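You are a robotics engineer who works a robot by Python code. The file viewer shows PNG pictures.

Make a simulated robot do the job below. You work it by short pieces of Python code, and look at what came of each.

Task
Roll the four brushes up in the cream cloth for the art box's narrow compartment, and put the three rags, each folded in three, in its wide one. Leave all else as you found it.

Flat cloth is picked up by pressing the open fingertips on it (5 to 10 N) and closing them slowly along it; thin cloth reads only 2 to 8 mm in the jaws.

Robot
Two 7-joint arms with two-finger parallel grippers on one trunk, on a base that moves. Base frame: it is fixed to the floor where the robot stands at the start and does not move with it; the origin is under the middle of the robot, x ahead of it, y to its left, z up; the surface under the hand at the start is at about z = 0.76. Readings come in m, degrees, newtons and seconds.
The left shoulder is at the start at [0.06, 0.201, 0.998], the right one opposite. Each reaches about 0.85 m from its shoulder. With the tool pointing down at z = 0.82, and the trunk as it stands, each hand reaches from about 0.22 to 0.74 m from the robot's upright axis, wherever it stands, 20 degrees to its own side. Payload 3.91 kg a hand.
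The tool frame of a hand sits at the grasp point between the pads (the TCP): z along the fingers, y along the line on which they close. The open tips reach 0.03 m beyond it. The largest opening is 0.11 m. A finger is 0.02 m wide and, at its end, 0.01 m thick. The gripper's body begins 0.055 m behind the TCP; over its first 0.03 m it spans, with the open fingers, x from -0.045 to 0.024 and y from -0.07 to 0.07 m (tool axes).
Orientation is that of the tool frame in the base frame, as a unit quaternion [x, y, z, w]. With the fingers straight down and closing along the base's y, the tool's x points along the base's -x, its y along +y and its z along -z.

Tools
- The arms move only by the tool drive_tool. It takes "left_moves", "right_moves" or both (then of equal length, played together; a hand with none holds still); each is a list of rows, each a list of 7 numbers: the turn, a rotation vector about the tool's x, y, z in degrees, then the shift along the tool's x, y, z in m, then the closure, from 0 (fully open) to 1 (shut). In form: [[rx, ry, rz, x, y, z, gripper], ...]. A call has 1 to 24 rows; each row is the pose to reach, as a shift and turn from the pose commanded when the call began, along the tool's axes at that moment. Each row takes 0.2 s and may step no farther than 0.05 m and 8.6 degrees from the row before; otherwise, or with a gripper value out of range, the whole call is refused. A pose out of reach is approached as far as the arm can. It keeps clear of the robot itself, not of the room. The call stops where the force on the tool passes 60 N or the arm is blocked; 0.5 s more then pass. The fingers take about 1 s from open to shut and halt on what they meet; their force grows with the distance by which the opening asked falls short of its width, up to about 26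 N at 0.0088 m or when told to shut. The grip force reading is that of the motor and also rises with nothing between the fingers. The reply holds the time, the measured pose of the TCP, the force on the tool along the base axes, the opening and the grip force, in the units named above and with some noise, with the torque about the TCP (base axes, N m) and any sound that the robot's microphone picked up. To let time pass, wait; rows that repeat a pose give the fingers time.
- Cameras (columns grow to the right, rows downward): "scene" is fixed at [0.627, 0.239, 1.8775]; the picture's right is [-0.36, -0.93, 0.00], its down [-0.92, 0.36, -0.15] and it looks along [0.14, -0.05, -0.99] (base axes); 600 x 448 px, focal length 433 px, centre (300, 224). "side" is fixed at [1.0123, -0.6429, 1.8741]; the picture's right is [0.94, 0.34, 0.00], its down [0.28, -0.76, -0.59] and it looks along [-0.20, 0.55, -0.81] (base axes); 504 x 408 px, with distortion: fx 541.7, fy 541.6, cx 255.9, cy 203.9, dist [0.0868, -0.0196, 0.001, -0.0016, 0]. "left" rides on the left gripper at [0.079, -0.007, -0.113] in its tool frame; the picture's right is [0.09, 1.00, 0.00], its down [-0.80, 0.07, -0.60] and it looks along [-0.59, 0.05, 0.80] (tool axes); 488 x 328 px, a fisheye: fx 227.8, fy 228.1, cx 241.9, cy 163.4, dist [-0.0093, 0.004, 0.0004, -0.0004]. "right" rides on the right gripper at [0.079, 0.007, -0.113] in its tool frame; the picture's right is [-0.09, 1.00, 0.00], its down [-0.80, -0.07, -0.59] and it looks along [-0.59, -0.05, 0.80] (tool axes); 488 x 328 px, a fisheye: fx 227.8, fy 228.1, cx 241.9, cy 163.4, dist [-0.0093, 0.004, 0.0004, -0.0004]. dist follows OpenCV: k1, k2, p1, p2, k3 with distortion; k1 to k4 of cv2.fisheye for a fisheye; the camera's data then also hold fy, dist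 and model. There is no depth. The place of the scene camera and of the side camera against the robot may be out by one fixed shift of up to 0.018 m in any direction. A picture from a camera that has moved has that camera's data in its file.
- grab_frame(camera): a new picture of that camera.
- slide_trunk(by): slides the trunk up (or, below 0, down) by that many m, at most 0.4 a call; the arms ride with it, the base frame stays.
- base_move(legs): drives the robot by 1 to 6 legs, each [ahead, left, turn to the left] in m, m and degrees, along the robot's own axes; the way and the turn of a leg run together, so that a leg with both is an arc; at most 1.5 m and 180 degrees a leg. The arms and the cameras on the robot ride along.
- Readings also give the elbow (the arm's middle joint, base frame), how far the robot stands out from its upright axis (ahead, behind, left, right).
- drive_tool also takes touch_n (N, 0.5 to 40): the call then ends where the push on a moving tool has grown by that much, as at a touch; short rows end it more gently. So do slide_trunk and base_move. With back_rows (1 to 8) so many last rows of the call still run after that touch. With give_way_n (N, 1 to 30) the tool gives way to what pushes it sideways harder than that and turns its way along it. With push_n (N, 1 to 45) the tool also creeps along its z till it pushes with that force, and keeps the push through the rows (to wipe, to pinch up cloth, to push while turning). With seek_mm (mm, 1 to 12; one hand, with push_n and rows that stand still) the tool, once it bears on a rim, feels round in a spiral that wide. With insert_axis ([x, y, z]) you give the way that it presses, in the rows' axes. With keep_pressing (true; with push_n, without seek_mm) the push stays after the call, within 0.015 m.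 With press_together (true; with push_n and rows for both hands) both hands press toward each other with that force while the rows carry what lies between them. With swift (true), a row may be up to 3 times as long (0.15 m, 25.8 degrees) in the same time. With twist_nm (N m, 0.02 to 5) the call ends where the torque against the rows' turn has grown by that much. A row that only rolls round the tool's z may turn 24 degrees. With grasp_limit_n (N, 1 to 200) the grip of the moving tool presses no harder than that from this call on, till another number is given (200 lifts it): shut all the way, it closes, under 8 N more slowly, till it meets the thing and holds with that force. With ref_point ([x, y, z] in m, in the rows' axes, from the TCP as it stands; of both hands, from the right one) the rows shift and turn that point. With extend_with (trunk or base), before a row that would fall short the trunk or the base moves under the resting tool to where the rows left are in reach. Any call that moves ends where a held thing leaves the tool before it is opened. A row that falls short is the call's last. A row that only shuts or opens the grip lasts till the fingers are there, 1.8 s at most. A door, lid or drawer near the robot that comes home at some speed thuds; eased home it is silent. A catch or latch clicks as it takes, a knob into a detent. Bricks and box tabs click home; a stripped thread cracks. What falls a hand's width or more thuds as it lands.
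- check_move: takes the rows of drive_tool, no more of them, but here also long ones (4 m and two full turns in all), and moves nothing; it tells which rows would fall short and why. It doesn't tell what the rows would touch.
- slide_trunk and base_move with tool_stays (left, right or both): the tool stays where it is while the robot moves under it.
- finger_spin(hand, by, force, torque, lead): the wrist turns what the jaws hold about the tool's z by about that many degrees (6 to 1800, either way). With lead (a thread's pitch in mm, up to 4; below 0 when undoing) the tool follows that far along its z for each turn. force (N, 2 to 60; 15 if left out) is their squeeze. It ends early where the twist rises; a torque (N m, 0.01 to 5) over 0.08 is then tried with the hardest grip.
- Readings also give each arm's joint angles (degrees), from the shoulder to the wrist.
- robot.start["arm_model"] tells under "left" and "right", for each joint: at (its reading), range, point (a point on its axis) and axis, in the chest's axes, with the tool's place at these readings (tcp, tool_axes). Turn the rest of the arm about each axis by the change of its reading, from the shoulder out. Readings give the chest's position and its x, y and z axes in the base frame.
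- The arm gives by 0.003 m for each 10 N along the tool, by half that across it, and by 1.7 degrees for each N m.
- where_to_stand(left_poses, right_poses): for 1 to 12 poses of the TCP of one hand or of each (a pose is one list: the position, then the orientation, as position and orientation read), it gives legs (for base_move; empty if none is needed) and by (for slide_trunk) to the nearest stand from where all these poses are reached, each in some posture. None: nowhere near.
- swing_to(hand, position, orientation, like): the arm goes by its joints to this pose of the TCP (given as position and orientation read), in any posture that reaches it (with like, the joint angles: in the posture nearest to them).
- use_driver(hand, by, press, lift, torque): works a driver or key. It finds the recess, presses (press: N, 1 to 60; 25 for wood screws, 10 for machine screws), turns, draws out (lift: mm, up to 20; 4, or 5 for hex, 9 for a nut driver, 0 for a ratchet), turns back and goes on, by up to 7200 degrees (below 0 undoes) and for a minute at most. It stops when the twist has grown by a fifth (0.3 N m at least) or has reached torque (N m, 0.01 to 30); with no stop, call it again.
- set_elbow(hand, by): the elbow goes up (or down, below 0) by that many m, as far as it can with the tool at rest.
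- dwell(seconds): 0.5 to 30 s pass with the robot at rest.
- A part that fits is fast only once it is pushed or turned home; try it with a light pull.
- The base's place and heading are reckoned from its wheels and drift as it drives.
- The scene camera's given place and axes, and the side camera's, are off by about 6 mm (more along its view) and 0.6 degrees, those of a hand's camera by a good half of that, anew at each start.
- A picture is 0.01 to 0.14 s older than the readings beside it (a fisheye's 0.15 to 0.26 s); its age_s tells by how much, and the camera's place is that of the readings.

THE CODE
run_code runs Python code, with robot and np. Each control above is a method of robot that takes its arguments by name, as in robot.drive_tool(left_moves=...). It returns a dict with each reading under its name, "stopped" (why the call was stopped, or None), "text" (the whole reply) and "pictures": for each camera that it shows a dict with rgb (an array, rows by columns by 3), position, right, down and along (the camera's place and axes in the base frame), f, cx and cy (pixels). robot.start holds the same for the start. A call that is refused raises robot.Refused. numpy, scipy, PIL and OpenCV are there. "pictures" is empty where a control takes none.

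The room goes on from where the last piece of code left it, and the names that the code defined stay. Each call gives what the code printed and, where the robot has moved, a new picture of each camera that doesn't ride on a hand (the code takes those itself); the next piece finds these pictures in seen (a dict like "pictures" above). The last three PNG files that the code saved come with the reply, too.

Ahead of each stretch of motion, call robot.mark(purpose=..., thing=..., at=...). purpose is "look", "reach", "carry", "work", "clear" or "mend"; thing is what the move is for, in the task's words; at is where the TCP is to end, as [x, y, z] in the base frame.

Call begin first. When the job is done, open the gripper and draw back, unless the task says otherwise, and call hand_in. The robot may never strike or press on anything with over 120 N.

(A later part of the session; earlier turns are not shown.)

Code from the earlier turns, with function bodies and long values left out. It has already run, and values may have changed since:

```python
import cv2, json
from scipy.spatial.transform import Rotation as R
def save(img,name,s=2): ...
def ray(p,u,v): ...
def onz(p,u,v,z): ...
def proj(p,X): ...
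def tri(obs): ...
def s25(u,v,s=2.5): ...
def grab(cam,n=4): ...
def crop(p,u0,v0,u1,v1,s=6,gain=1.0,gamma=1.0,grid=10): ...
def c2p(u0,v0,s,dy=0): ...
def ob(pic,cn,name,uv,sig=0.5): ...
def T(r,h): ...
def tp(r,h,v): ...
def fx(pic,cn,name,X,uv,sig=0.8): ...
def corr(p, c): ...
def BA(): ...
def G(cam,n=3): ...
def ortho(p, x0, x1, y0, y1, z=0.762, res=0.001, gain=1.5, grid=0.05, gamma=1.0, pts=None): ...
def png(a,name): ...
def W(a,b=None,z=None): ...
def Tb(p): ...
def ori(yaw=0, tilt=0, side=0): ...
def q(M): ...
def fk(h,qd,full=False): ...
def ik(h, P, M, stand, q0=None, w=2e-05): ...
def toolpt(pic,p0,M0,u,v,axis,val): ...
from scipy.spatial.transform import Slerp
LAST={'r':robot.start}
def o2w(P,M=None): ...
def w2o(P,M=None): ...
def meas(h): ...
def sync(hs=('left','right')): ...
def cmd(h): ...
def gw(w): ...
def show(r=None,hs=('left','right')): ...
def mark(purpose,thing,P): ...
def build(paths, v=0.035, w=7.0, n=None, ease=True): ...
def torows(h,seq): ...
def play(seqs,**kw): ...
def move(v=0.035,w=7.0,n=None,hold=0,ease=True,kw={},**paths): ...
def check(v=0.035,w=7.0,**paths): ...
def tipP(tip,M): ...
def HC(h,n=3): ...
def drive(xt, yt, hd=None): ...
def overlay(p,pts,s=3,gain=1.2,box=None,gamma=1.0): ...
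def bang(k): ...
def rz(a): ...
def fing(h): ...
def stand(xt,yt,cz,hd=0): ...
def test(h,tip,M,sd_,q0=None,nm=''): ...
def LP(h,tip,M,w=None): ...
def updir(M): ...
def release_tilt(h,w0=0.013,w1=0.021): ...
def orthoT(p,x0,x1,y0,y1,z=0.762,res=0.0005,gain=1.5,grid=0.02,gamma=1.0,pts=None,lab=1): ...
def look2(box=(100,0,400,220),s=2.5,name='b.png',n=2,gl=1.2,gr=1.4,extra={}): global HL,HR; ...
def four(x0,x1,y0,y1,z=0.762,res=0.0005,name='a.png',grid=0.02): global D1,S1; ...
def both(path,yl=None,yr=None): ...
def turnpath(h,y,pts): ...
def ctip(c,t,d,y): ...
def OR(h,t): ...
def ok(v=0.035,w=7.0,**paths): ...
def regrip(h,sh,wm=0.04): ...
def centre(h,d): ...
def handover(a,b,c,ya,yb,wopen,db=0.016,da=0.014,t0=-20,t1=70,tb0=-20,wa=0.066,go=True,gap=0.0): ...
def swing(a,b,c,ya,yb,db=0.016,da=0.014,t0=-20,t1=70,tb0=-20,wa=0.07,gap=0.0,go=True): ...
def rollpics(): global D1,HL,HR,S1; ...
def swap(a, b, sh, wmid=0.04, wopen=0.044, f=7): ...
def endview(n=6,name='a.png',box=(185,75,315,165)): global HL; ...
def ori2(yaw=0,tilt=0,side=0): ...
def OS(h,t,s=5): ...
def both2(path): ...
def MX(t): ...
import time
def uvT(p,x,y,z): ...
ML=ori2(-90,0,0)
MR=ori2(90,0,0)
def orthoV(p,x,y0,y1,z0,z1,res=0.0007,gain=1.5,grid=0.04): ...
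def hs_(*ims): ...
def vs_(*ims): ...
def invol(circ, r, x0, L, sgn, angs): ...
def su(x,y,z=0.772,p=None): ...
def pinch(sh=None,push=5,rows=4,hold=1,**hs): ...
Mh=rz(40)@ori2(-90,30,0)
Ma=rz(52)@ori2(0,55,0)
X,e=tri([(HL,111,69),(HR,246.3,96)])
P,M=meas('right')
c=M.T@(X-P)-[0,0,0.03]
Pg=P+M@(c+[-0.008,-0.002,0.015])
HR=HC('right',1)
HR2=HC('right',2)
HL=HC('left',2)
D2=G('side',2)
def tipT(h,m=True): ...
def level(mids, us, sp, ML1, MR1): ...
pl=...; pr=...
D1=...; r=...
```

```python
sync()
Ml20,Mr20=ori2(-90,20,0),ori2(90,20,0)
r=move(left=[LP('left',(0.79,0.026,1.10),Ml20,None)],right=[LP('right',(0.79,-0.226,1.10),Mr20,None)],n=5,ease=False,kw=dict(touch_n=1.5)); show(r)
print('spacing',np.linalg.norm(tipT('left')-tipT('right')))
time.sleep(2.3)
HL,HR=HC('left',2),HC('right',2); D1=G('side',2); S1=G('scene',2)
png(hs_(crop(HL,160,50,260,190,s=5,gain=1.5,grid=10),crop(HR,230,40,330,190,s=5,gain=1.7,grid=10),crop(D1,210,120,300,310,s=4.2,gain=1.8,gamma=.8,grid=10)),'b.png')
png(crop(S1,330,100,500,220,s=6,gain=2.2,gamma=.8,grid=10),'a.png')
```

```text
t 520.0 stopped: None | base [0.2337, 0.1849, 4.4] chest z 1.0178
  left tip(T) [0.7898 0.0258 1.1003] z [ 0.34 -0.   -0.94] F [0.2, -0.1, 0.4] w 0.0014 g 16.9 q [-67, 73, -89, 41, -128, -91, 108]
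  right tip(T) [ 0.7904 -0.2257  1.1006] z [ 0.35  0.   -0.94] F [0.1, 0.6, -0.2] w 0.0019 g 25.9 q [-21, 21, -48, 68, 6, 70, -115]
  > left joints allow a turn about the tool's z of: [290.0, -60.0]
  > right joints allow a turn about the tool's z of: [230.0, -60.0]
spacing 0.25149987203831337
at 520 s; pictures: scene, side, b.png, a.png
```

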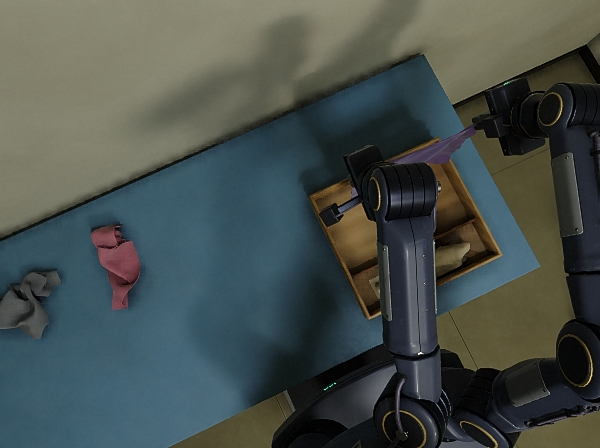

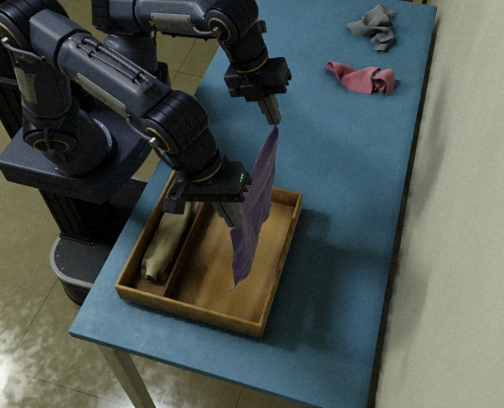

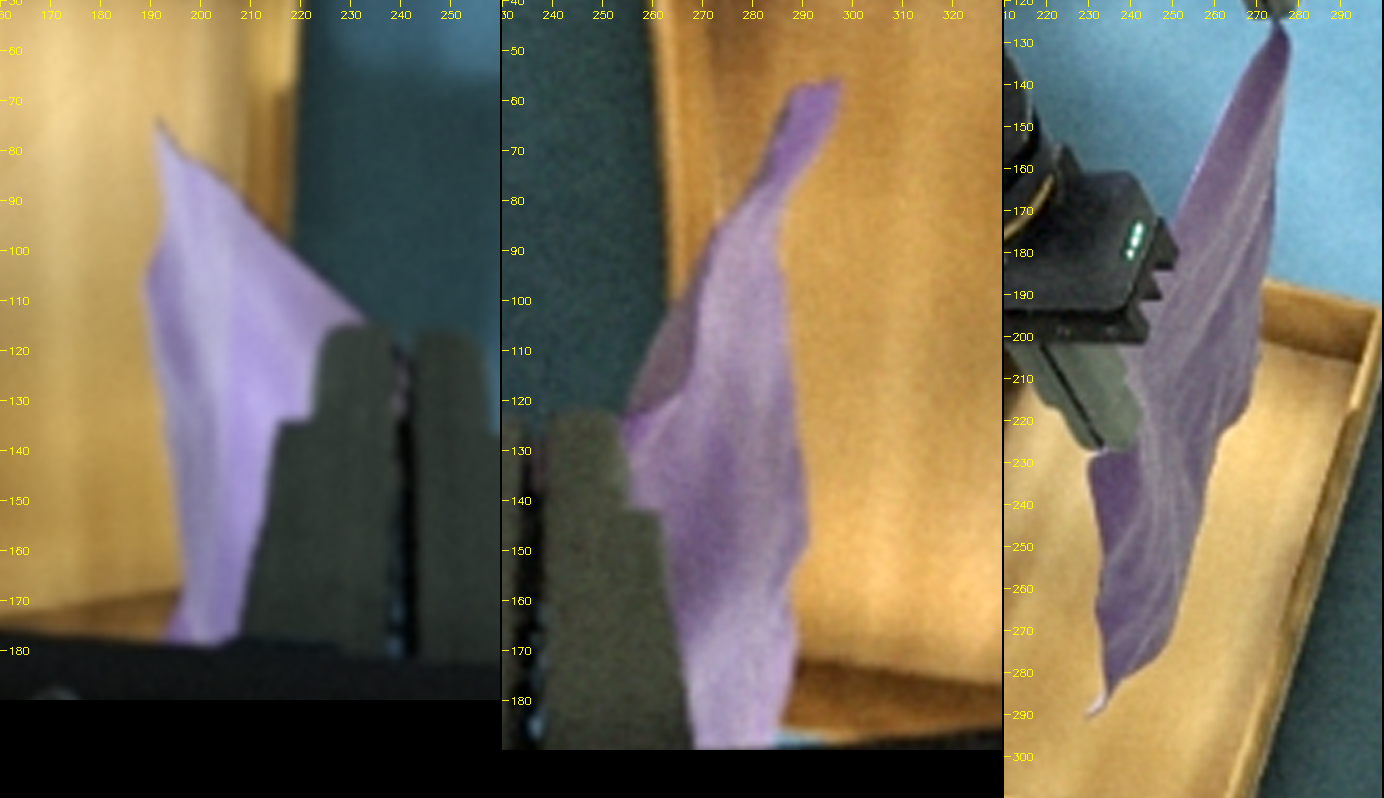

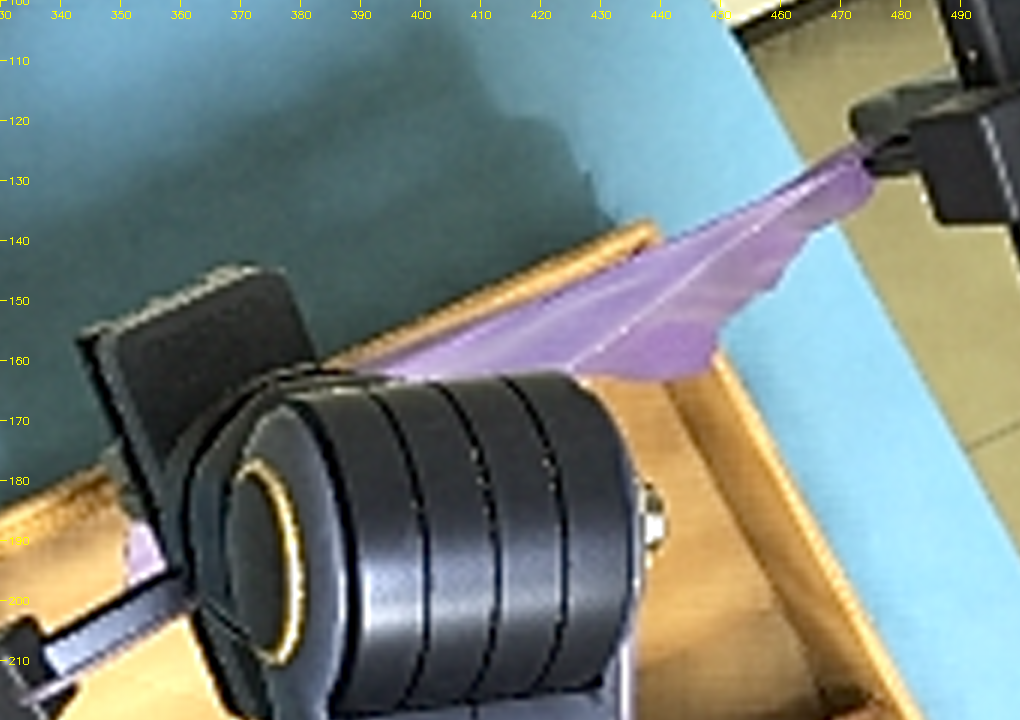

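```python
for nm,obs in dict(l=[(HL,191.5,73.5),(D1,267.5,217.5)],r=[(HR,298,56),(D1,229,291)],r2=[(S1,448,162.5),(D1,229,291)],r3=[(HR,288,57.5),(D1,234,284)]).items():
    X,e=tri(obs); print(nm,Tb(X).round(4),e)
png(hs_(orthoT(HL,0.51,0.87,-0.15,0.11,z=0.8175,res=0.0005,gain=1.4),orthoT(HR,0.51,0.87,-0.31,-0.05,z=0.8175,res=0.0005,gain=1.5)),'a.png')
```

```text
l [ 0.7926 -0.0086  0.8118] [0.0078, 0.0078]
r [ 0.7725 -0.245   0.8732] [0.0033, 0.0033]
r2 [ 0.7708 -0.2462  0.8705] [0.001, 0.001]
r3 [ 0.7834 -0.2477  0.9119] [0.0013, 0.0013]
at 520 s; pictures: a.png
```

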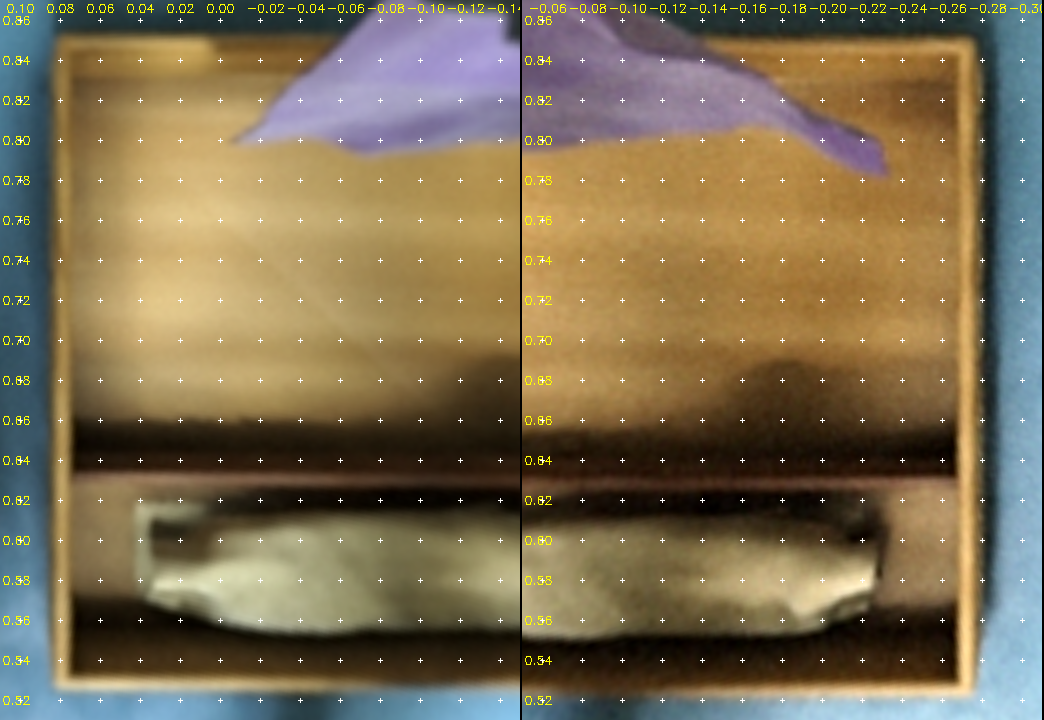

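```python
tl,tr=tipT('left'),tipT('right')
for z in (0.83,0.84,0.85,0.86,0.87):
    X=Tb(onz(HL,191.5,73.5,z)); print(z,X.round(4),'len',np.linalg.norm(X-tl).round(3),'side px',np.ravel(proj(D1,W(*(X-[0.003,0.004,0])))).round(1),'scene px',np.ravel(proj(S1,W(*(X-[0.003,0.004,0])))).round(1))
print('tips in side',np.ravel(proj(D1,W(*tl))).round(1),np.ravel(proj(D1,W(*tr))).round(1))
D1=G('side',10); S1=G('scene',10)
png(hs_(crop(D1,240,185,290,245,s=12,gain=2,gamma=.8,grid=5),crop(S1,340,175,380,215,s=14,gain=2.2,gamma=.8,grid=5)),'a.png')
```

```text
0.83 [ 0.7972 -0.0015  0.83  ] len 0.272 side px [272.  211.9] scene px [349.8 199.9]
0.84 [0.7957 0.0011 0.84  ] len 0.262 side px [271.8 208.4] scene px [349.6 200.1]
0.85 [0.7942 0.0037 0.85  ] len 0.251 side px [271.5 204.9] scene px [349.4 200.2]
0.86 [0.7926 0.0062 0.86  ] len 0.241 side px [271.3 201.3] scene px [349.1 200.4]
0.87 [0.7911 0.0088 0.87  ] len 0.231 side px [271.1 197.7] scene px [348.9 200.5]
tips in side [277.5 119.7] [239.  221.6]
at 520 s; pictures: a.png
```

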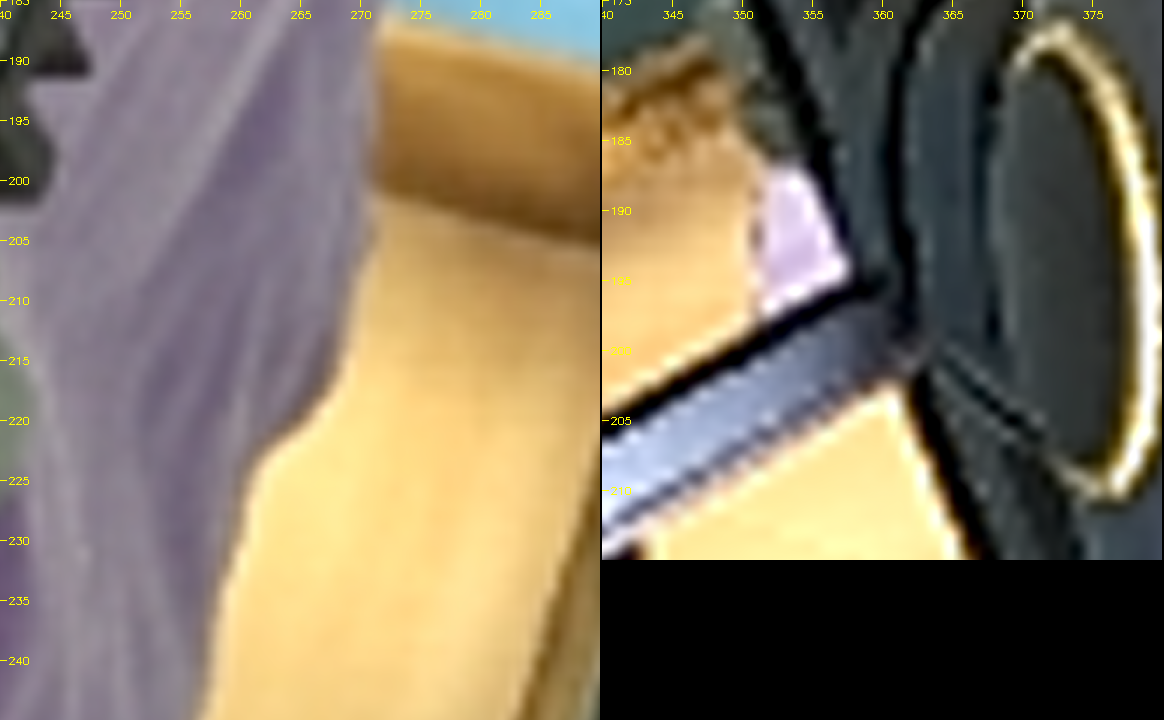

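```python
def sim(path,Lf=0.242,lb=0.018,mu=0.5,mus=0.35,th=0.003,v=0.07,tilt=10,ds=0.006,snap=6):
    N=int(round(Lf/ds))+2; ds=Lf/(N-2); path=np.array(path,float)
    x=np.c_[np.full(N,path[0,0]),path[0,1]+ds-ds*np.arange(N)]; u=np.zeros((N,2))
    m=ds; g=9.81; B=g*lb**3; k=250/ds; kc=1.2e4; dt=2e-4
    sl=np.r_[0,np.cumsum(np.linalg.norm(np.diff(path,axis=0),axis=1))]; T=sl[-1]/v; n=int((T+0.6)/dt); out=[]
    S=np.minimum(np.arange(n)*dt*v,sl[-1]); PX=np.interp(S,sl,path[:,0]); PZ=np.interp(S,sl,path[:,1]); marks=set((sl/v/dt).astype(int)[1:])
    tv=ds*np.array([-np.sin(np.radians(tilt)),np.cos(np.radians(tilt))]); I,J=np.triu_indices(N-1,0); I=np.arange(N)[:,None]; J=np.arange(N-1)[None,:]; far=(I-J>3)
    for it in range(n):
        e=x[1:]-x[:-1]; l=np.sqrt((e*e).sum(1)); t=e/l[:,None]; f=np.zeros((N,2)); f[:,1]-=m*g
        fs=(k*(l-ds)+1.0*((u[1:]-u[:-1])*t).sum(1))[:,None]*t
        a=np.arctan2(t[:-1,0]*t[1:,1]-t[:-1,1]*t[1:,0],(t[:-1]*t[1:]).sum(1)); Mo=np.r_[0,B*a/ds,0]
        fs-=((Mo[1:]-Mo[:-1])/l)[:,None]*np.c_[-t[:,1],t[:,0]]
        f[:-1]+=fs; f[1:]-=fs; f-=m*3*u
        if it%25==0:
            c=(x[1:]+x[:-1])/2; ii,jj=np.nonzero((((x[:,None]-c[None])**2).sum(2)<(ds+th)**2)&far)
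        un=u+f*dt/m
        if len(ii):
            s=((x[ii]-x[jj])*t[jj]).sum(1)/l[jj]; sc=np.clip(s,0,1); d=x[ii]-x[jj]-sc[:,None]*e[jj]; dl=np.sqrt((d*d).sum(1))+1e-9; w=(dl<th)&(s>-0.1)&(s<1.1)
            if w.any():
                i_,j_,s_,nn=ii[w],jj[w],sc[w][:,None],d[w]/dl[w][:,None]; Fn=0.3*kc*(th-dl[w]); rv=un[i_]-(1-s_)*un[j_]-s_*un[j_+1]; tt=np.c_[-nn[:,1],nn[:,0]]
                Fn=np.maximum(Fn-1.0*(rv*nn).sum(1),0); vt=(rv*tt).sum(1); Pj=(Fn*dt/m)[:,None]*nn-(np.sign(vt)*np.minimum(0.3*abs(vt),mus*Fn*dt/m))[:,None]*tt
                np.add.at(un,i_,Pj); np.add.at(un,j_,-(1-s_)*Pj); np.add.at(un,j_+1,-s_*Pj)
        Fn=np.maximum(kc*(th/2-x[:,1])-3*un[:,1],0)*(x[:,1]<th/2); un[:,1]+=Fn*dt/m; un[:,0]-=np.sign(un[:,0])*np.minimum(abs(un[:,0]),mu*Fn*dt/m)
        u=un; x=x+u*dt; x[1]=(PX[it],PZ[it]); x[0]=x[1]+tv; u[:2]=0
        if it in marks: out.append(x.copy())
    out.append(x.copy()); return out
def zpath(Lf,w,tab,lead=0.008,o1=0.0,o2=0.0,ex=0.007,zend=0.016):
    # hand path (x from the lower edge's place, height over the floor)
    x1=w+o1; h1=Lf-x1+lead
    x2=-o2; h2=Lf-(w+ex+(w-x2))+lead
    return [(0,Lf+0.004),(lead,Lf-0.002),(x1,h1),(x2,h2),(w-tab-0.012,zend+0.004),(w-tab,zend)]
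def drawsim(res,paths):
    ims=[]
    for o,p in zip(res,paths):
        im=np.full((330,420,3),255,np.uint8); f=lambda q:np.c_[90+q[:,0]*2800,320-q[:,1]*2800].astype(np.int32)
        for gx in np.arange(-0.02,0.12,0.02): cv2.line(im,(int(90+gx*2800),0),(int(90+gx*2800),330),(225,225,225),1)
        for i,q in enumerate(o[1:]): cv2.polylines(im,[f(q)],False,(0,0,0) if i==len(o)-2 else (255-40*i,120,60*i%255),2 if i==len(o)-2 else 1)
        ims.append(im)
    return ims
def thirds(q):
    xs=q[::-1,0]; d=np.sign(np.diff(xs)); k=[i+1 for i in range(len(d)-1) if d[i]!=d[i+1]]; return np.round([xs[0]]+[xs[i] for i in k]+[xs[-2]],3)
t0=time.time(); paths=[zpath(0.242,0.083,0.018)]*2; res=[sim(paths[0],lb=0.015),sim(paths[1],lb=0.028)]; print(time.time()-t0,np.round(paths[0],3))
for o in res: print(thirds(o[-1]))
png(hs_(*drawsim(res,paths)),'a.png')
```

```text
3.7322797775268555 [[ 0.     0.246]
 [ 0.008  0.24 ]
 [ 0.083  0.167]
 [-0.     0.077]
 [ 0.053  0.02 ]
 [ 0.065  0.016]]
[0.004 0.089 0.01  0.065 0.065]
[0.002 0.143 0.065]
at 520 s; pictures: a.png
```

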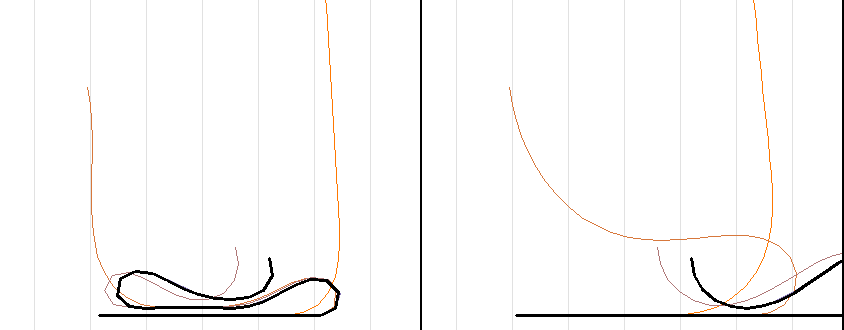

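```python
rows=[]
for o1,o2 in ((0,0),(-0.004,0.008),(-0.004,0.016)):
    p=zpath(0.242,0.083,0.018,o1=o1,o2=o2); res=[sim(p,lb=lb,ds=0.005) for lb in (0.009,0.013,0.018)]
    print(o1,o2,[thirds(o[-1]).tolist() for o in res]); rows.append(hs_(*[i[150:] for i in drawsim(res,[p]*3)]))
png(vs_(*rows),'a.png')
```

```text
0 0 [[-0.007, 0.083, 0.005, 0.065, 0.065], [0.003, 0.089, 0.009, 0.065, 0.065], [0.002, 0.088, 0.011, 0.065, 0.065]]
-0.004 0.008 [[-0.007, 0.082, 0.005, 0.065, 0.065], [0.003, 0.087, 0.006, 0.065, 0.065], [0.002, 0.087, 0.01, 0.065, 0.065]]
-0.004 0.016 [[-0.007, 0.081, 0.003, 0.065, 0.065], [0.003, 0.086, 0.006, 0.065, 0.065], [0.002, 0.087, 0.01, 0.065, 0.065]]
at 520 s; pictures: a.png
```

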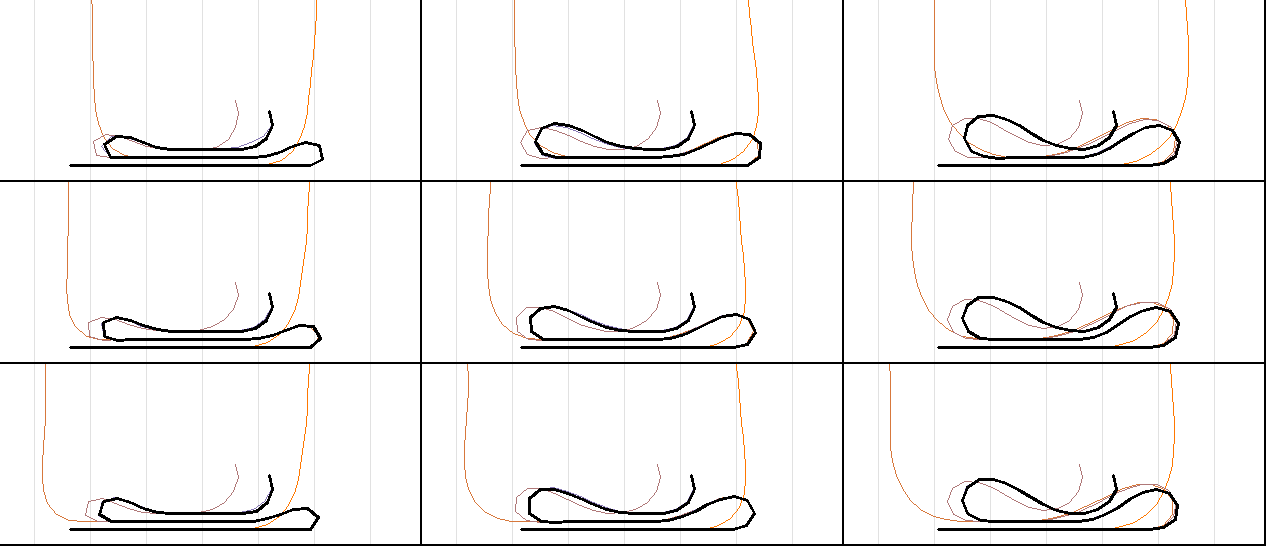

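```python
def zfold(x0,zf,Lf,tab,yc,sp,w=0.083,sg=1,tilts=(20,18,10,5,-10,-15),step=0.012,o1=-0.004,o2=0.008,fin=0.006,zend=0.016):
    P={h:np.array(zpath(Lf[h],w,tab[h]+fin,o1=o1,o2=o2,zend=zend)) for h in Lf}
    m=(P['left']+P['right'])/2; seg=np.linalg.norm(np.diff(m,axis=0),axis=1); ts=np.concatenate([i+np.arange(1,n+1)/n for i,n in enumerate(np.maximum(np.round(seg/step),1).astype(int))])
    ts=np.r_[0,ts]; K=np.arange(len(m)); out={}
    for h,s,yw in(('left',1,-90),('right',-1,90)):
        out[h]=[]
        for t in ts:
            x,z=np.interp(t,K,P[h][:,0]),np.interp(t,K,P[h][:,1]); y=np.interp(t,[0,K[-1]],yc)+s*sp/2
            Pw,M,_=LP(h,(x0+sg*x,y,zf+z),ori2(yw,np.interp(t,K,tilts),0)); out[h].append((Pw,M,1.0))
    return out
def okseq(s):
    N=len(s['left']); idx=np.unique(np.linspace(0,N-1,min(N,24)).round().astype(int))
    r=robot.check_move(**{h+'_moves':torows(h,[s[h][i] for i in idx]) for h in s}); print(N,'rows:',r['text']); return 'every row is in reach' in r['text']
sync()
Z=zfold(0.655,0.768,dict(left=0.248,right=0.236),dict(left=0.012,right=0.024),(-0.090,-0.098),0.249)
pl=[LP('left',(0.72,0.031,1.075),Ml20,None),LP('left',(0.675,0.0345,1.035),Ml20,None),(Z['left'][0][0],Z['left'][0][1],None)]
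pr=[LP('right',(0.72,-0.218,1.066),Mr20,None),LP('right',(0.675,-0.2145,1.023),Mr20,None),(Z['right'][0][0],Z['right'][0][1],None)]
A_=build(dict(left=pl,right=pr),v=0.012); S_={h:A_[h]+Z[h][1:] for h in Z}
mark('work','purple rag',Z['left'][-1][0])
if okseq(S_):
    r=play(A_); time.sleep(1.0); look2(box=(140,20,360,200),s=3,gl=1.6,gr=1.9); show(r)
    D1=G('side',2); png(crop(D1,130,120,320,335,s=4,gain=2,gamma=.8,grid=20),'a.png')
```

```text
42 rows: left hand would fall short: row 9, 15 (row 9: the arm would meet the robot's body; short by 0.009 m and 0.0 degrees; another posture of the arm reaches the last pose; with extend_with the robot looks for a place from which the rows are in reach)
at 520 s; pictures: scene, side
```

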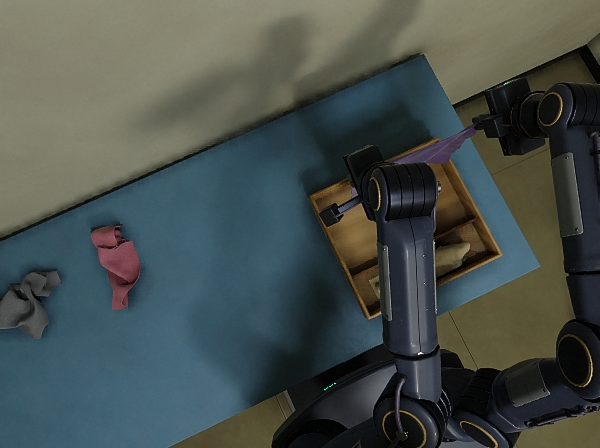

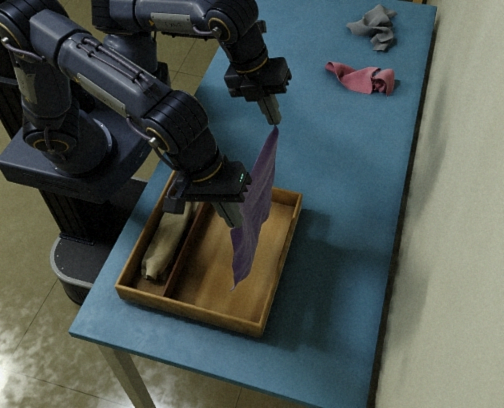

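```python
print(LAST['r']['left_elbow'],Tb(np.array(LAST['r']['left_elbow'])).round(3),Tb(np.array(LAST['r']['right_elbow'])).round(3))
def approach(Z,t1,t2):
    pl=[LP('left',(0.72,0.031,1.075),ori2(-90,t1,0),None),LP('left',(0.675,0.0345,1.035),ori2(-90,t2,0),None),(Z['left'][0][0],Z['left'][0][1],None)]
    pr=[LP('right',(0.72,-0.218,1.066),ori2(90,t1,0),None),LP('right',(0.675,-0.2145,1.023),ori2(90,t2,0),None),(Z['right'][0][0],Z['right'][0][1],None)]
    return build(dict(left=pl,right=pr),v=0.012)
for tl_ in ((5,5,5,0,-10,-15),(0,0,0,-5,-10,-15)):
    Z=zfold(0.655,0.768,dict(left=0.248,right=0.236),dict(left=0.012,right=0.024),(-0.090,-0.098),0.249,tilts=tl_)
    A_=approach(Z,10,tl_[0]+1); S_={h:A_[h]+Z[h][1:] for h in Z}
    if okseq(S_): break
```

```text
[0.421, 0.154, 1.215] [0.43  0.125 1.215] [ 0.421 -0.1    1.329]
42 rows: every row is in reach
at 520 s; pictures: scene, side
```

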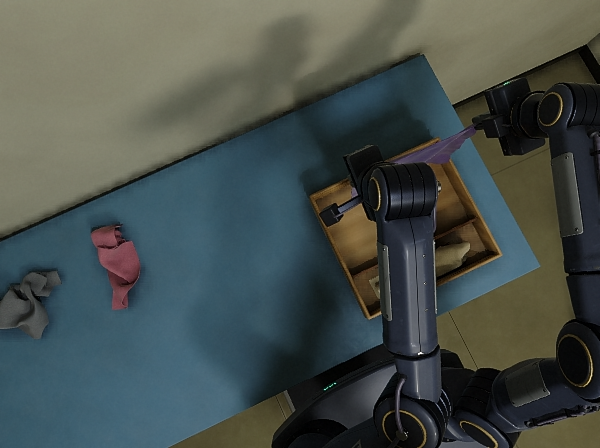

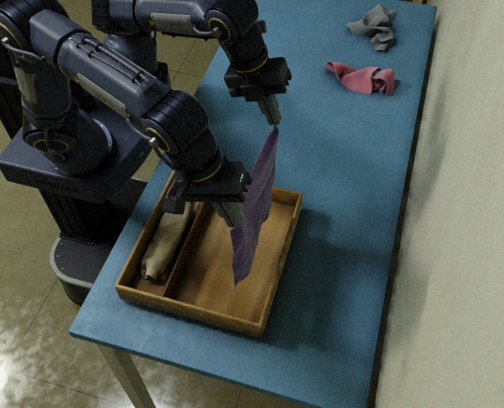

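```python
r=play(A_); time.sleep(1.0); look2(box=(140,20,360,200),s=3,gl=1.6,gr=1.9); show(r)
D1=G('side',2); png(hs_(crop(D1,130,120,320,335,s=3.5,gain=2,gamma=.8,grid=20),vs_(orthoT(HL,0.60,0.76,-0.15,0.08,z=0.77,res=0.0005,gain=1.6),orthoT(HR,0.60,0.76,-0.28,-0.05,z=0.77,res=0.0005,gain=1.9))),'a.png')
```

```text
t 523.6 stopped: None | base [0.2337, 0.1849, 4.4] chest z 1.018
  left tip(T) [0.6554 0.0348 1.0193] z [ 0.09  0.   -1.  ] F [-0.1, 0.7, 0.4] w 0.0014 g 16.9 q [-86, 73, -87, 73, -128, -91, 102]
  right tip(T) [ 0.6542 -0.2143  1.0082] z [ 0.09 -0.01 -1.  ] F [0.1, 0.2, -0.2] w 0.0019 g 26.1 q [-32, 9, -53, 96, -11, 67, -108]
  > left joints allow a turn about the tool's z of: [290.0, -70.0]
  > right joints allow a turn about the tool's z of: [200.0, -60.0]
at 525 s; pictures: scene, side, b.png, a.png
```

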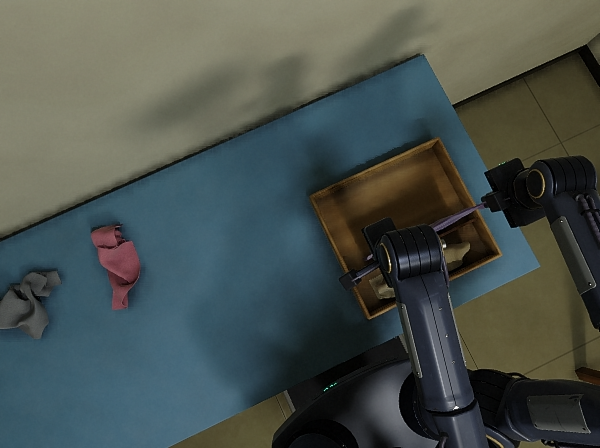

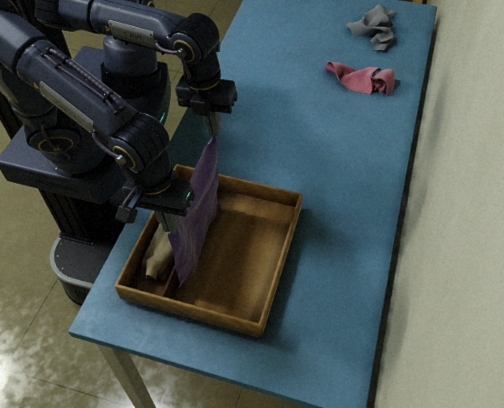

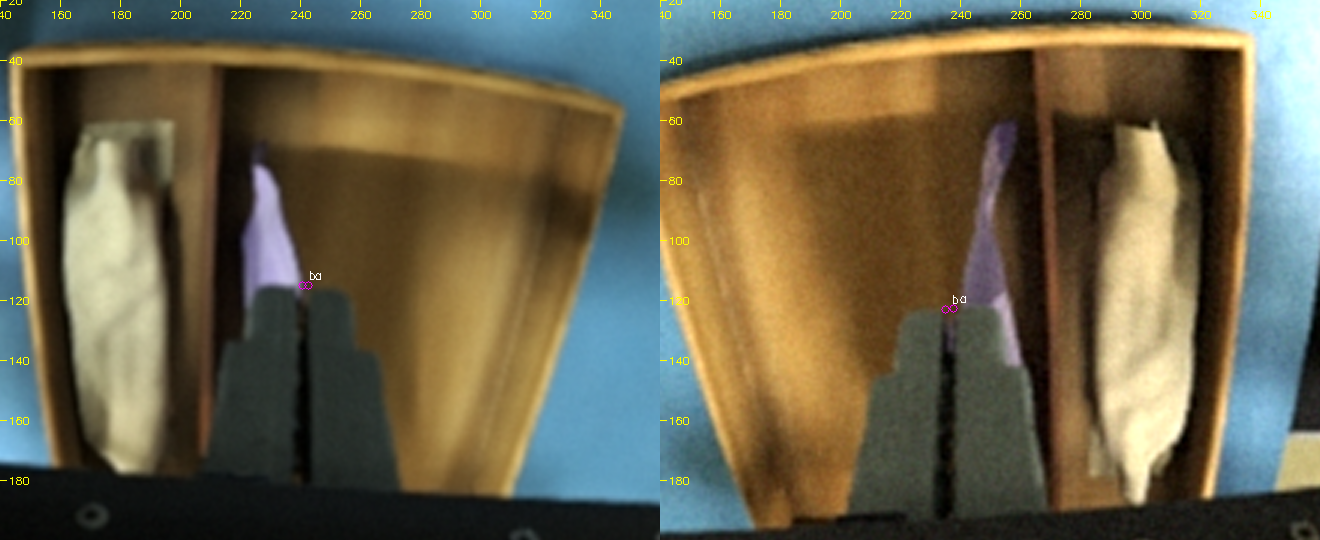

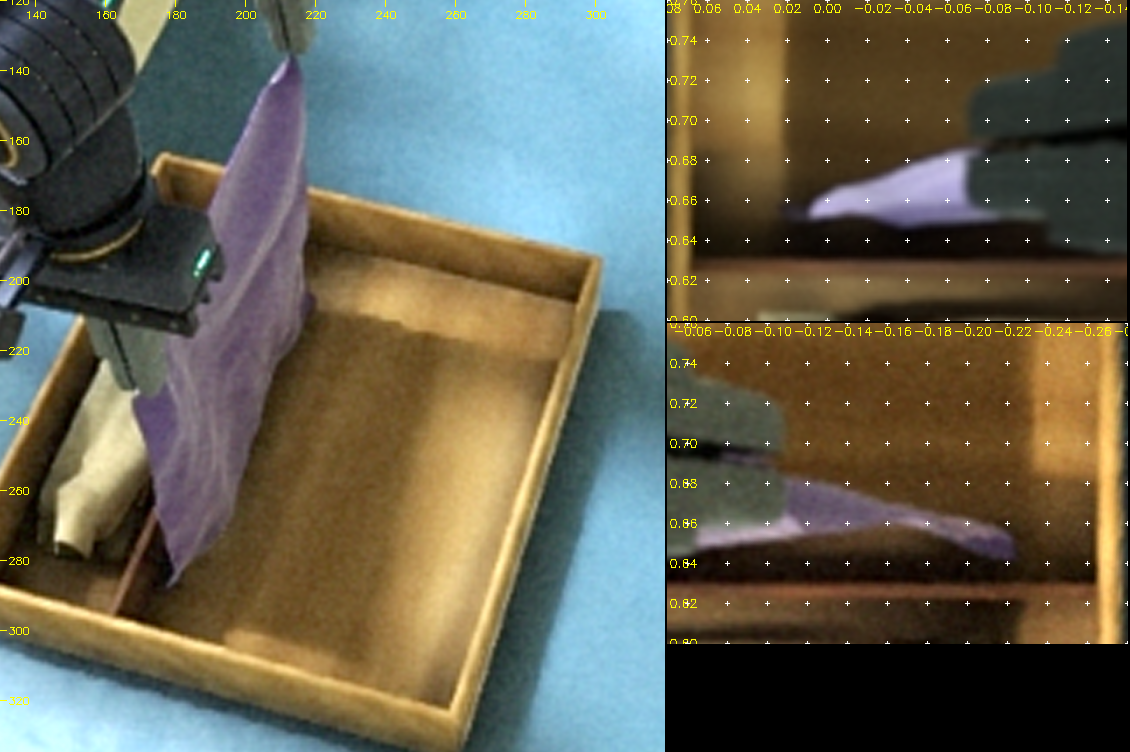

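```python
r=play({h:Z[h][1:] for h in Z}); show(r)
look2(box=(110,30,370,200),s=3,gl=1.8,gr=2.2,n=4)
four(0.61,0.79,-0.28,0.08,z=0.775,res=0.0005,grid=0.02)
```

```text
t 531.8 stopped: None | base [0.2337, 0.1849, 4.4] chest z 1.0175
  left tip(T) [0.7202 0.0264 0.7836] z [-0.26 -0.   -0.97] F [0.1, 0.3, 0.4] w 0.0014 g 17.1 q [-58, 93, -68, 52, -118, -89, 102]
  right tip(T) [ 0.7078 -0.224   0.7835] z [-0.26 -0.   -0.97] F [0.2, 0.4, 0.0] w 0.0019 g 25.9 q [-4, 52, -43, 80, 9, 61, -119]
  > left joints allow a turn about the tool's z of: [290.0, -70.0]
  > right joints allow a turn about the tool's z of: [130.0, -80.0]
at 532 s; pictures: scene, side, b.png, a.png
```

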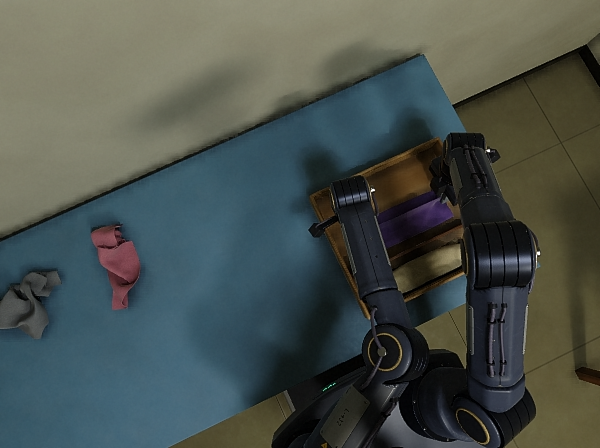

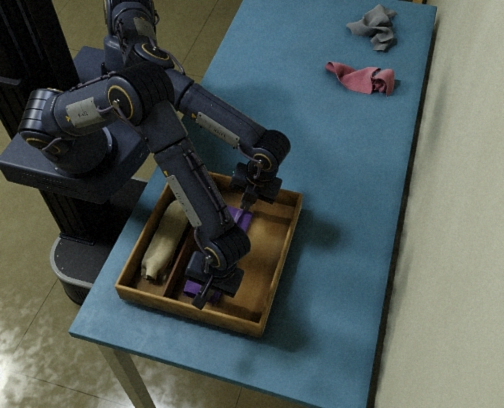

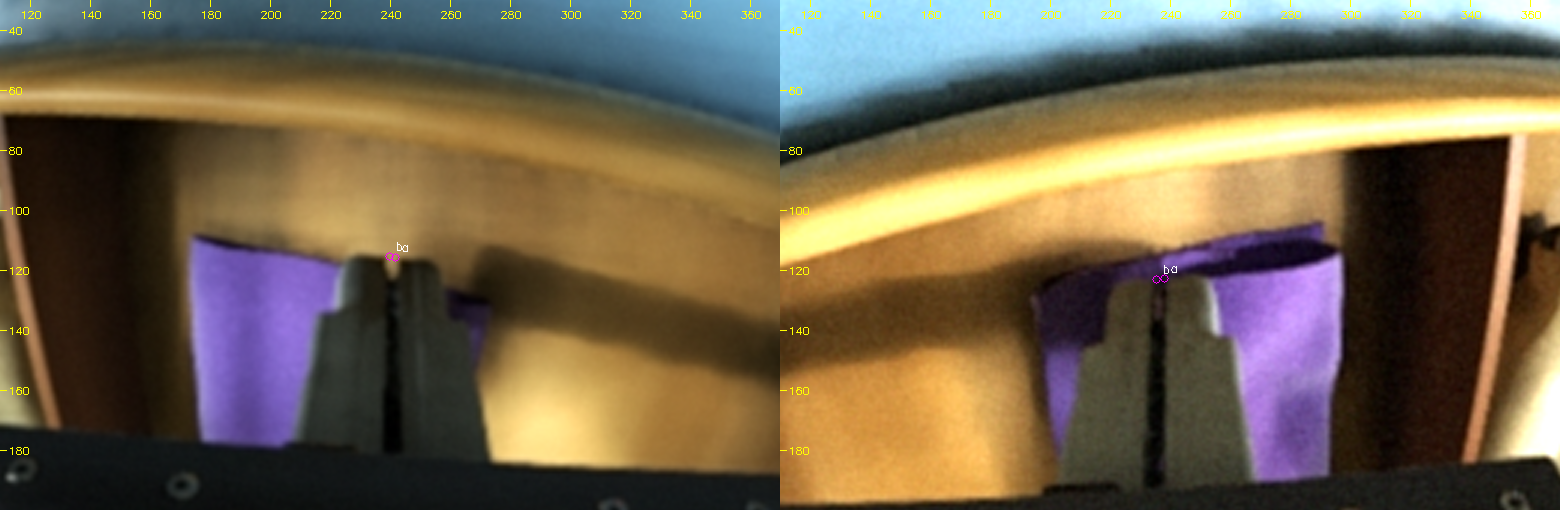

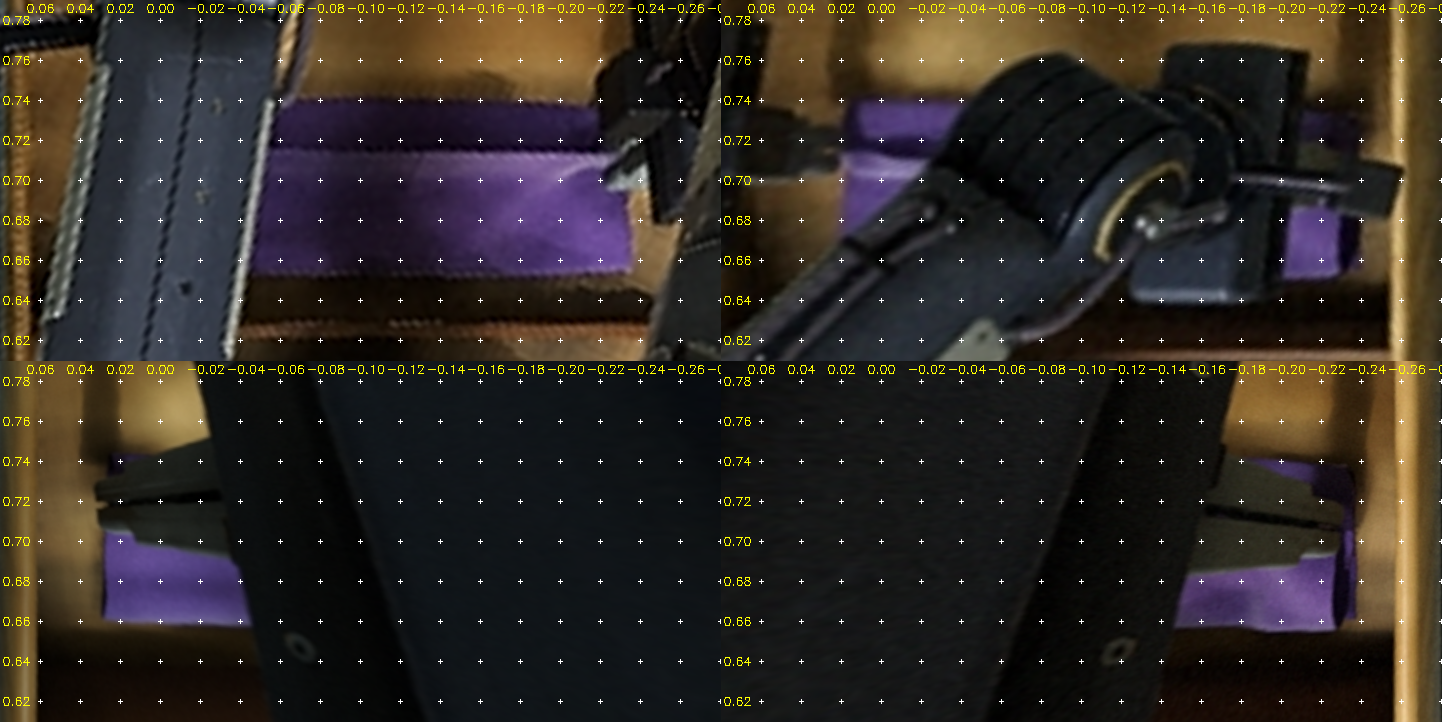

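```python
sync()
Mlm,Mrm=ori2(-90,-15,0),ori2(90,-15,0)
mark('clear','purple rag',LP('left',(0.755,0.026,0.84),Mlm)[0])
r=move(left=[LP('left',(0.727,0.0255,0.7835),Mlm,0.014)],right=[LP('right',(0.715,-0.223,0.7835),Mrm,0.014)],n=2,hold=1,ease=False)
pl=[LP('left',(0.752,0.0245,0.7845),ori2(-90,-10,0),0.014),LP('left',(0.76,0.026,0.85),ML,0.018)]
pr=[LP('right',(0.750,-0.222,0.7845),ori2(90,-10,0),0.014),LP('right',(0.76,-0.22,0.85),MR,0.018)]
r=move(left=pl,right=pr,v=[0.01,0.022])
MK=ori2(-110,0,0)
pl=[LP('left',(0.77,0.20,0.88),ori2(-95,0,0),0.024),LP('left',(0.79,0.53,0.87),ori2(-106,0,0),0.026),LP('left',(0.806,0.622,0.815),MK,0.026)]
pr=[LP('right',(0.74,-0.17,0.90),ori2(85,10,5),0.03),LP('right',(0.68,0.02,0.95),rz(70)@ori2(0,35,0),0.04),LP('right',(0.66,0.12,0.97),Ma,0.045)]
mark('reach','pink rag',pl[-1][0])
if ok(left=pl,right=pr):
    r=move(left=pl,right=pr,v=[0.04,0.045,0.028],kw=dict(grasp_limit_n=200)); show(r)
HL=HC('left',5); S1,D1=G('scene',4),G('side',4)
png(hs_(overlay(HL,fing('left'),box=(170,50,400,200),s=4,gain=1.6),orthoT(HL,0.77,0.89,0.56,0.67,z=0.762,res=0.0002,grid=0.01,gain=1.6,gamma=.8)),'b.png')
png(hs_(orthoT(S1,0.51,0.87,-0.29,0.09,z=0.775,res=0.0006,gain=1.8),orthoT(D1,0.51,0.87,-0.29,0.09,z=0.775,res=0.0006,gain=1.6)),'a.png')
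```

```text
20 rows: every row is in reach
t 540.0 stopped: None | base [0.2337, 0.1849, 4.4] chest z 1.0178
  left tip(T) [0.8061 0.6216 0.8153] z [ 0.01 -0.   -1.  ] F [0.2, 0.5, 0.5] w 0.0243 g 0.0 q [-5, 67, -74, 62, -130, -72, 19]
  right tip(T) [0.6597 0.1199 0.9704] z [ 0.5   0.64 -0.58] F [-0.2, -0.1, 0.0] w 0.0448 g 0.2 q [-26, 9, -19, 135, 89, 23, -132]
  > left joints allow a turn about the tool's z of: [200.0, -160.0]
  > right joints allow a turn about the tool's z of: [300.0, -40.0]
at 540 s; pictures: scene, side, b.png, a.png
```

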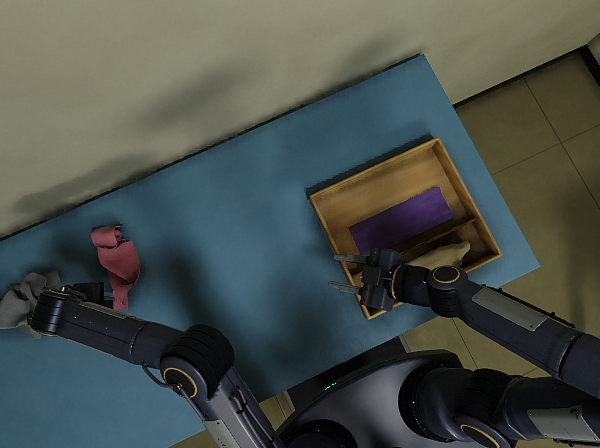

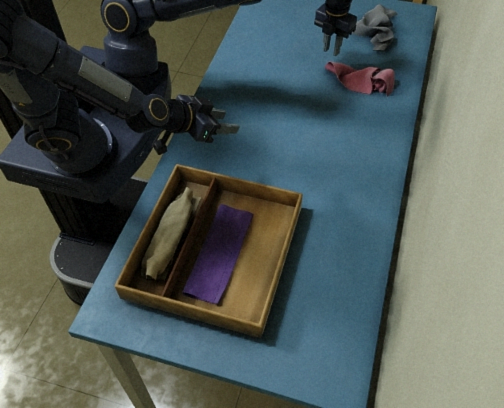

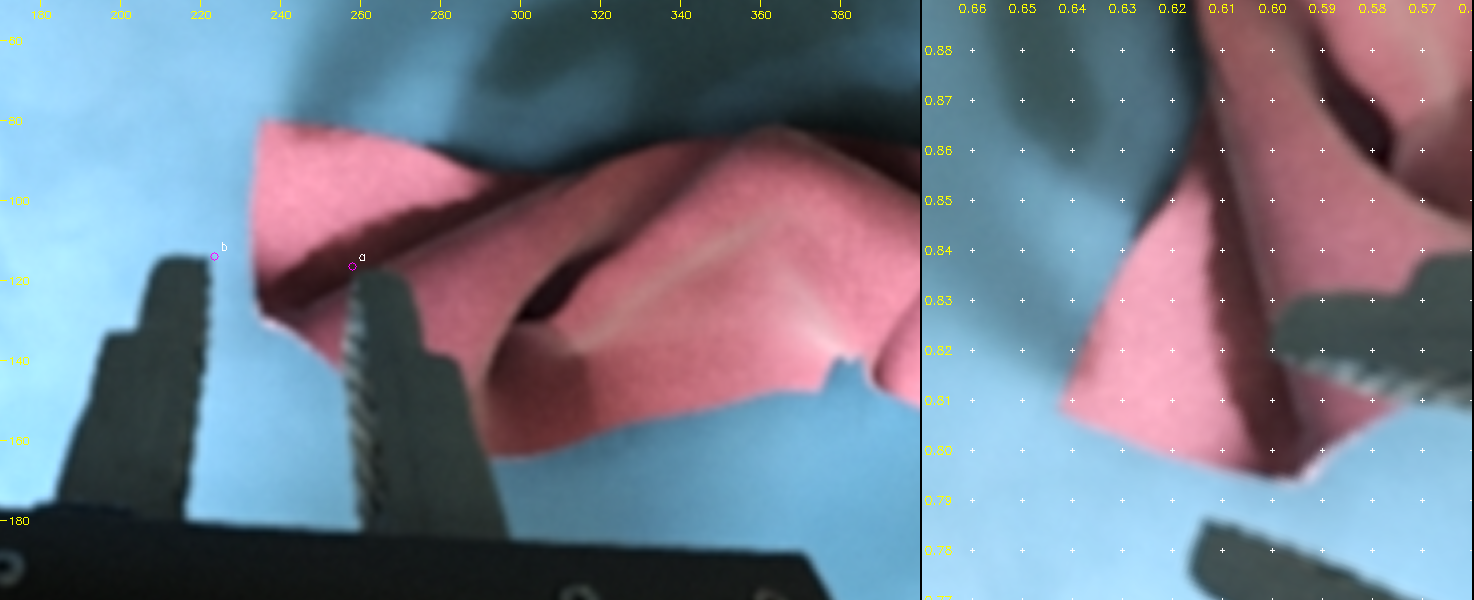

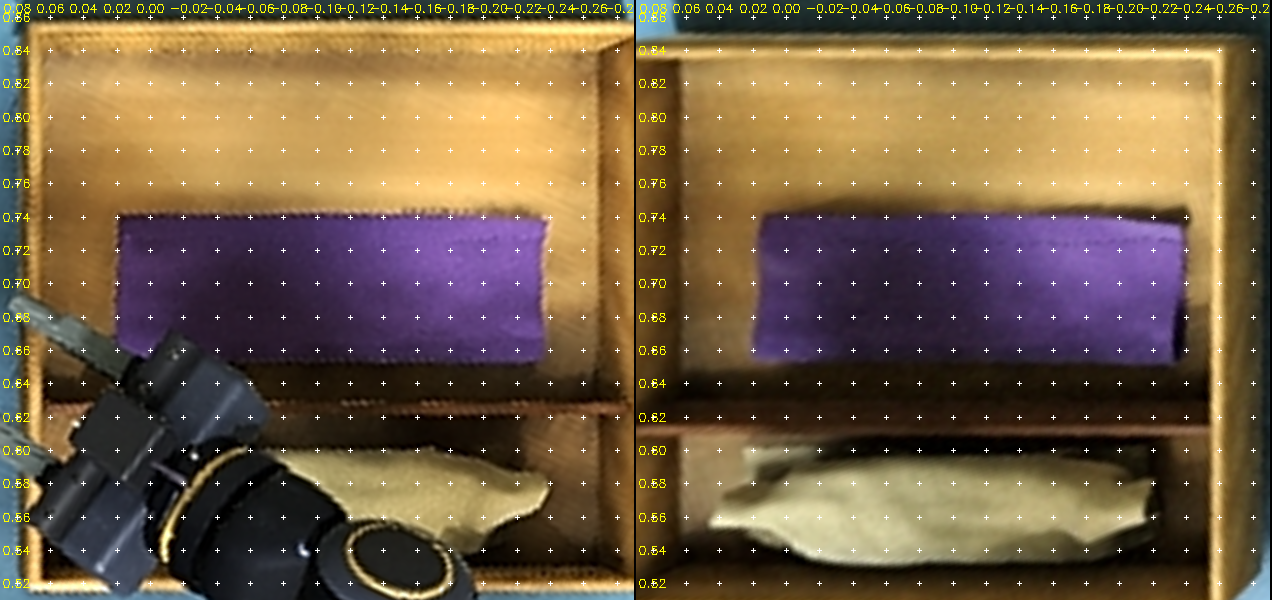

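```python
sync()
MK=ori2(-109,0,0)
r=move(left=[LP('left',(0.8104,0.632,0.772),MK,0.024)],v=0.016)
r=pinch(left=(0.8104,0.632,0.7608),sh={'left':(0.0113,-0.004)})
pl=[LP('left',(0.825,0.622,0.82),ori2(-106,2,0),None),LP('left',(0.85,0.56,0.98),rz(5)@ori2(-95,14,0),None),LP('left',(0.83,0.43,1.11),rz(25)@ori2(-90,26,0),None),LP('left',(0.80,0.31,1.145),Mh,None)]
mark('work','pink rag',pl[-1][0])
if r['left_width']>0.001 and ok(left=pl):
    r=move(left=pl,v=[0.02,0.03,0.026,0.016],w=5); show(r)
    time.sleep(2.3)
```

```text
down {'left': ([0.8098, 0.6324, 0.7616], [-0.3, 0.2, 2.2])} None
t 543.3 stopped: None | base [0.2337, 0.1849, 4.4] chest z 1.0178
  left tip(T) [0.8204 0.6283 0.7616] z [-0.01  0.   -1.  ] F [-1.4, 0.6, 5.8] w 0.0 g 13.1 q [0, 74, -72, 55, -127, -70, 22]
  > left joints allow a turn about the tool's z of: [200.0, -150.0]
at 543 s; pictures: scene, side
```

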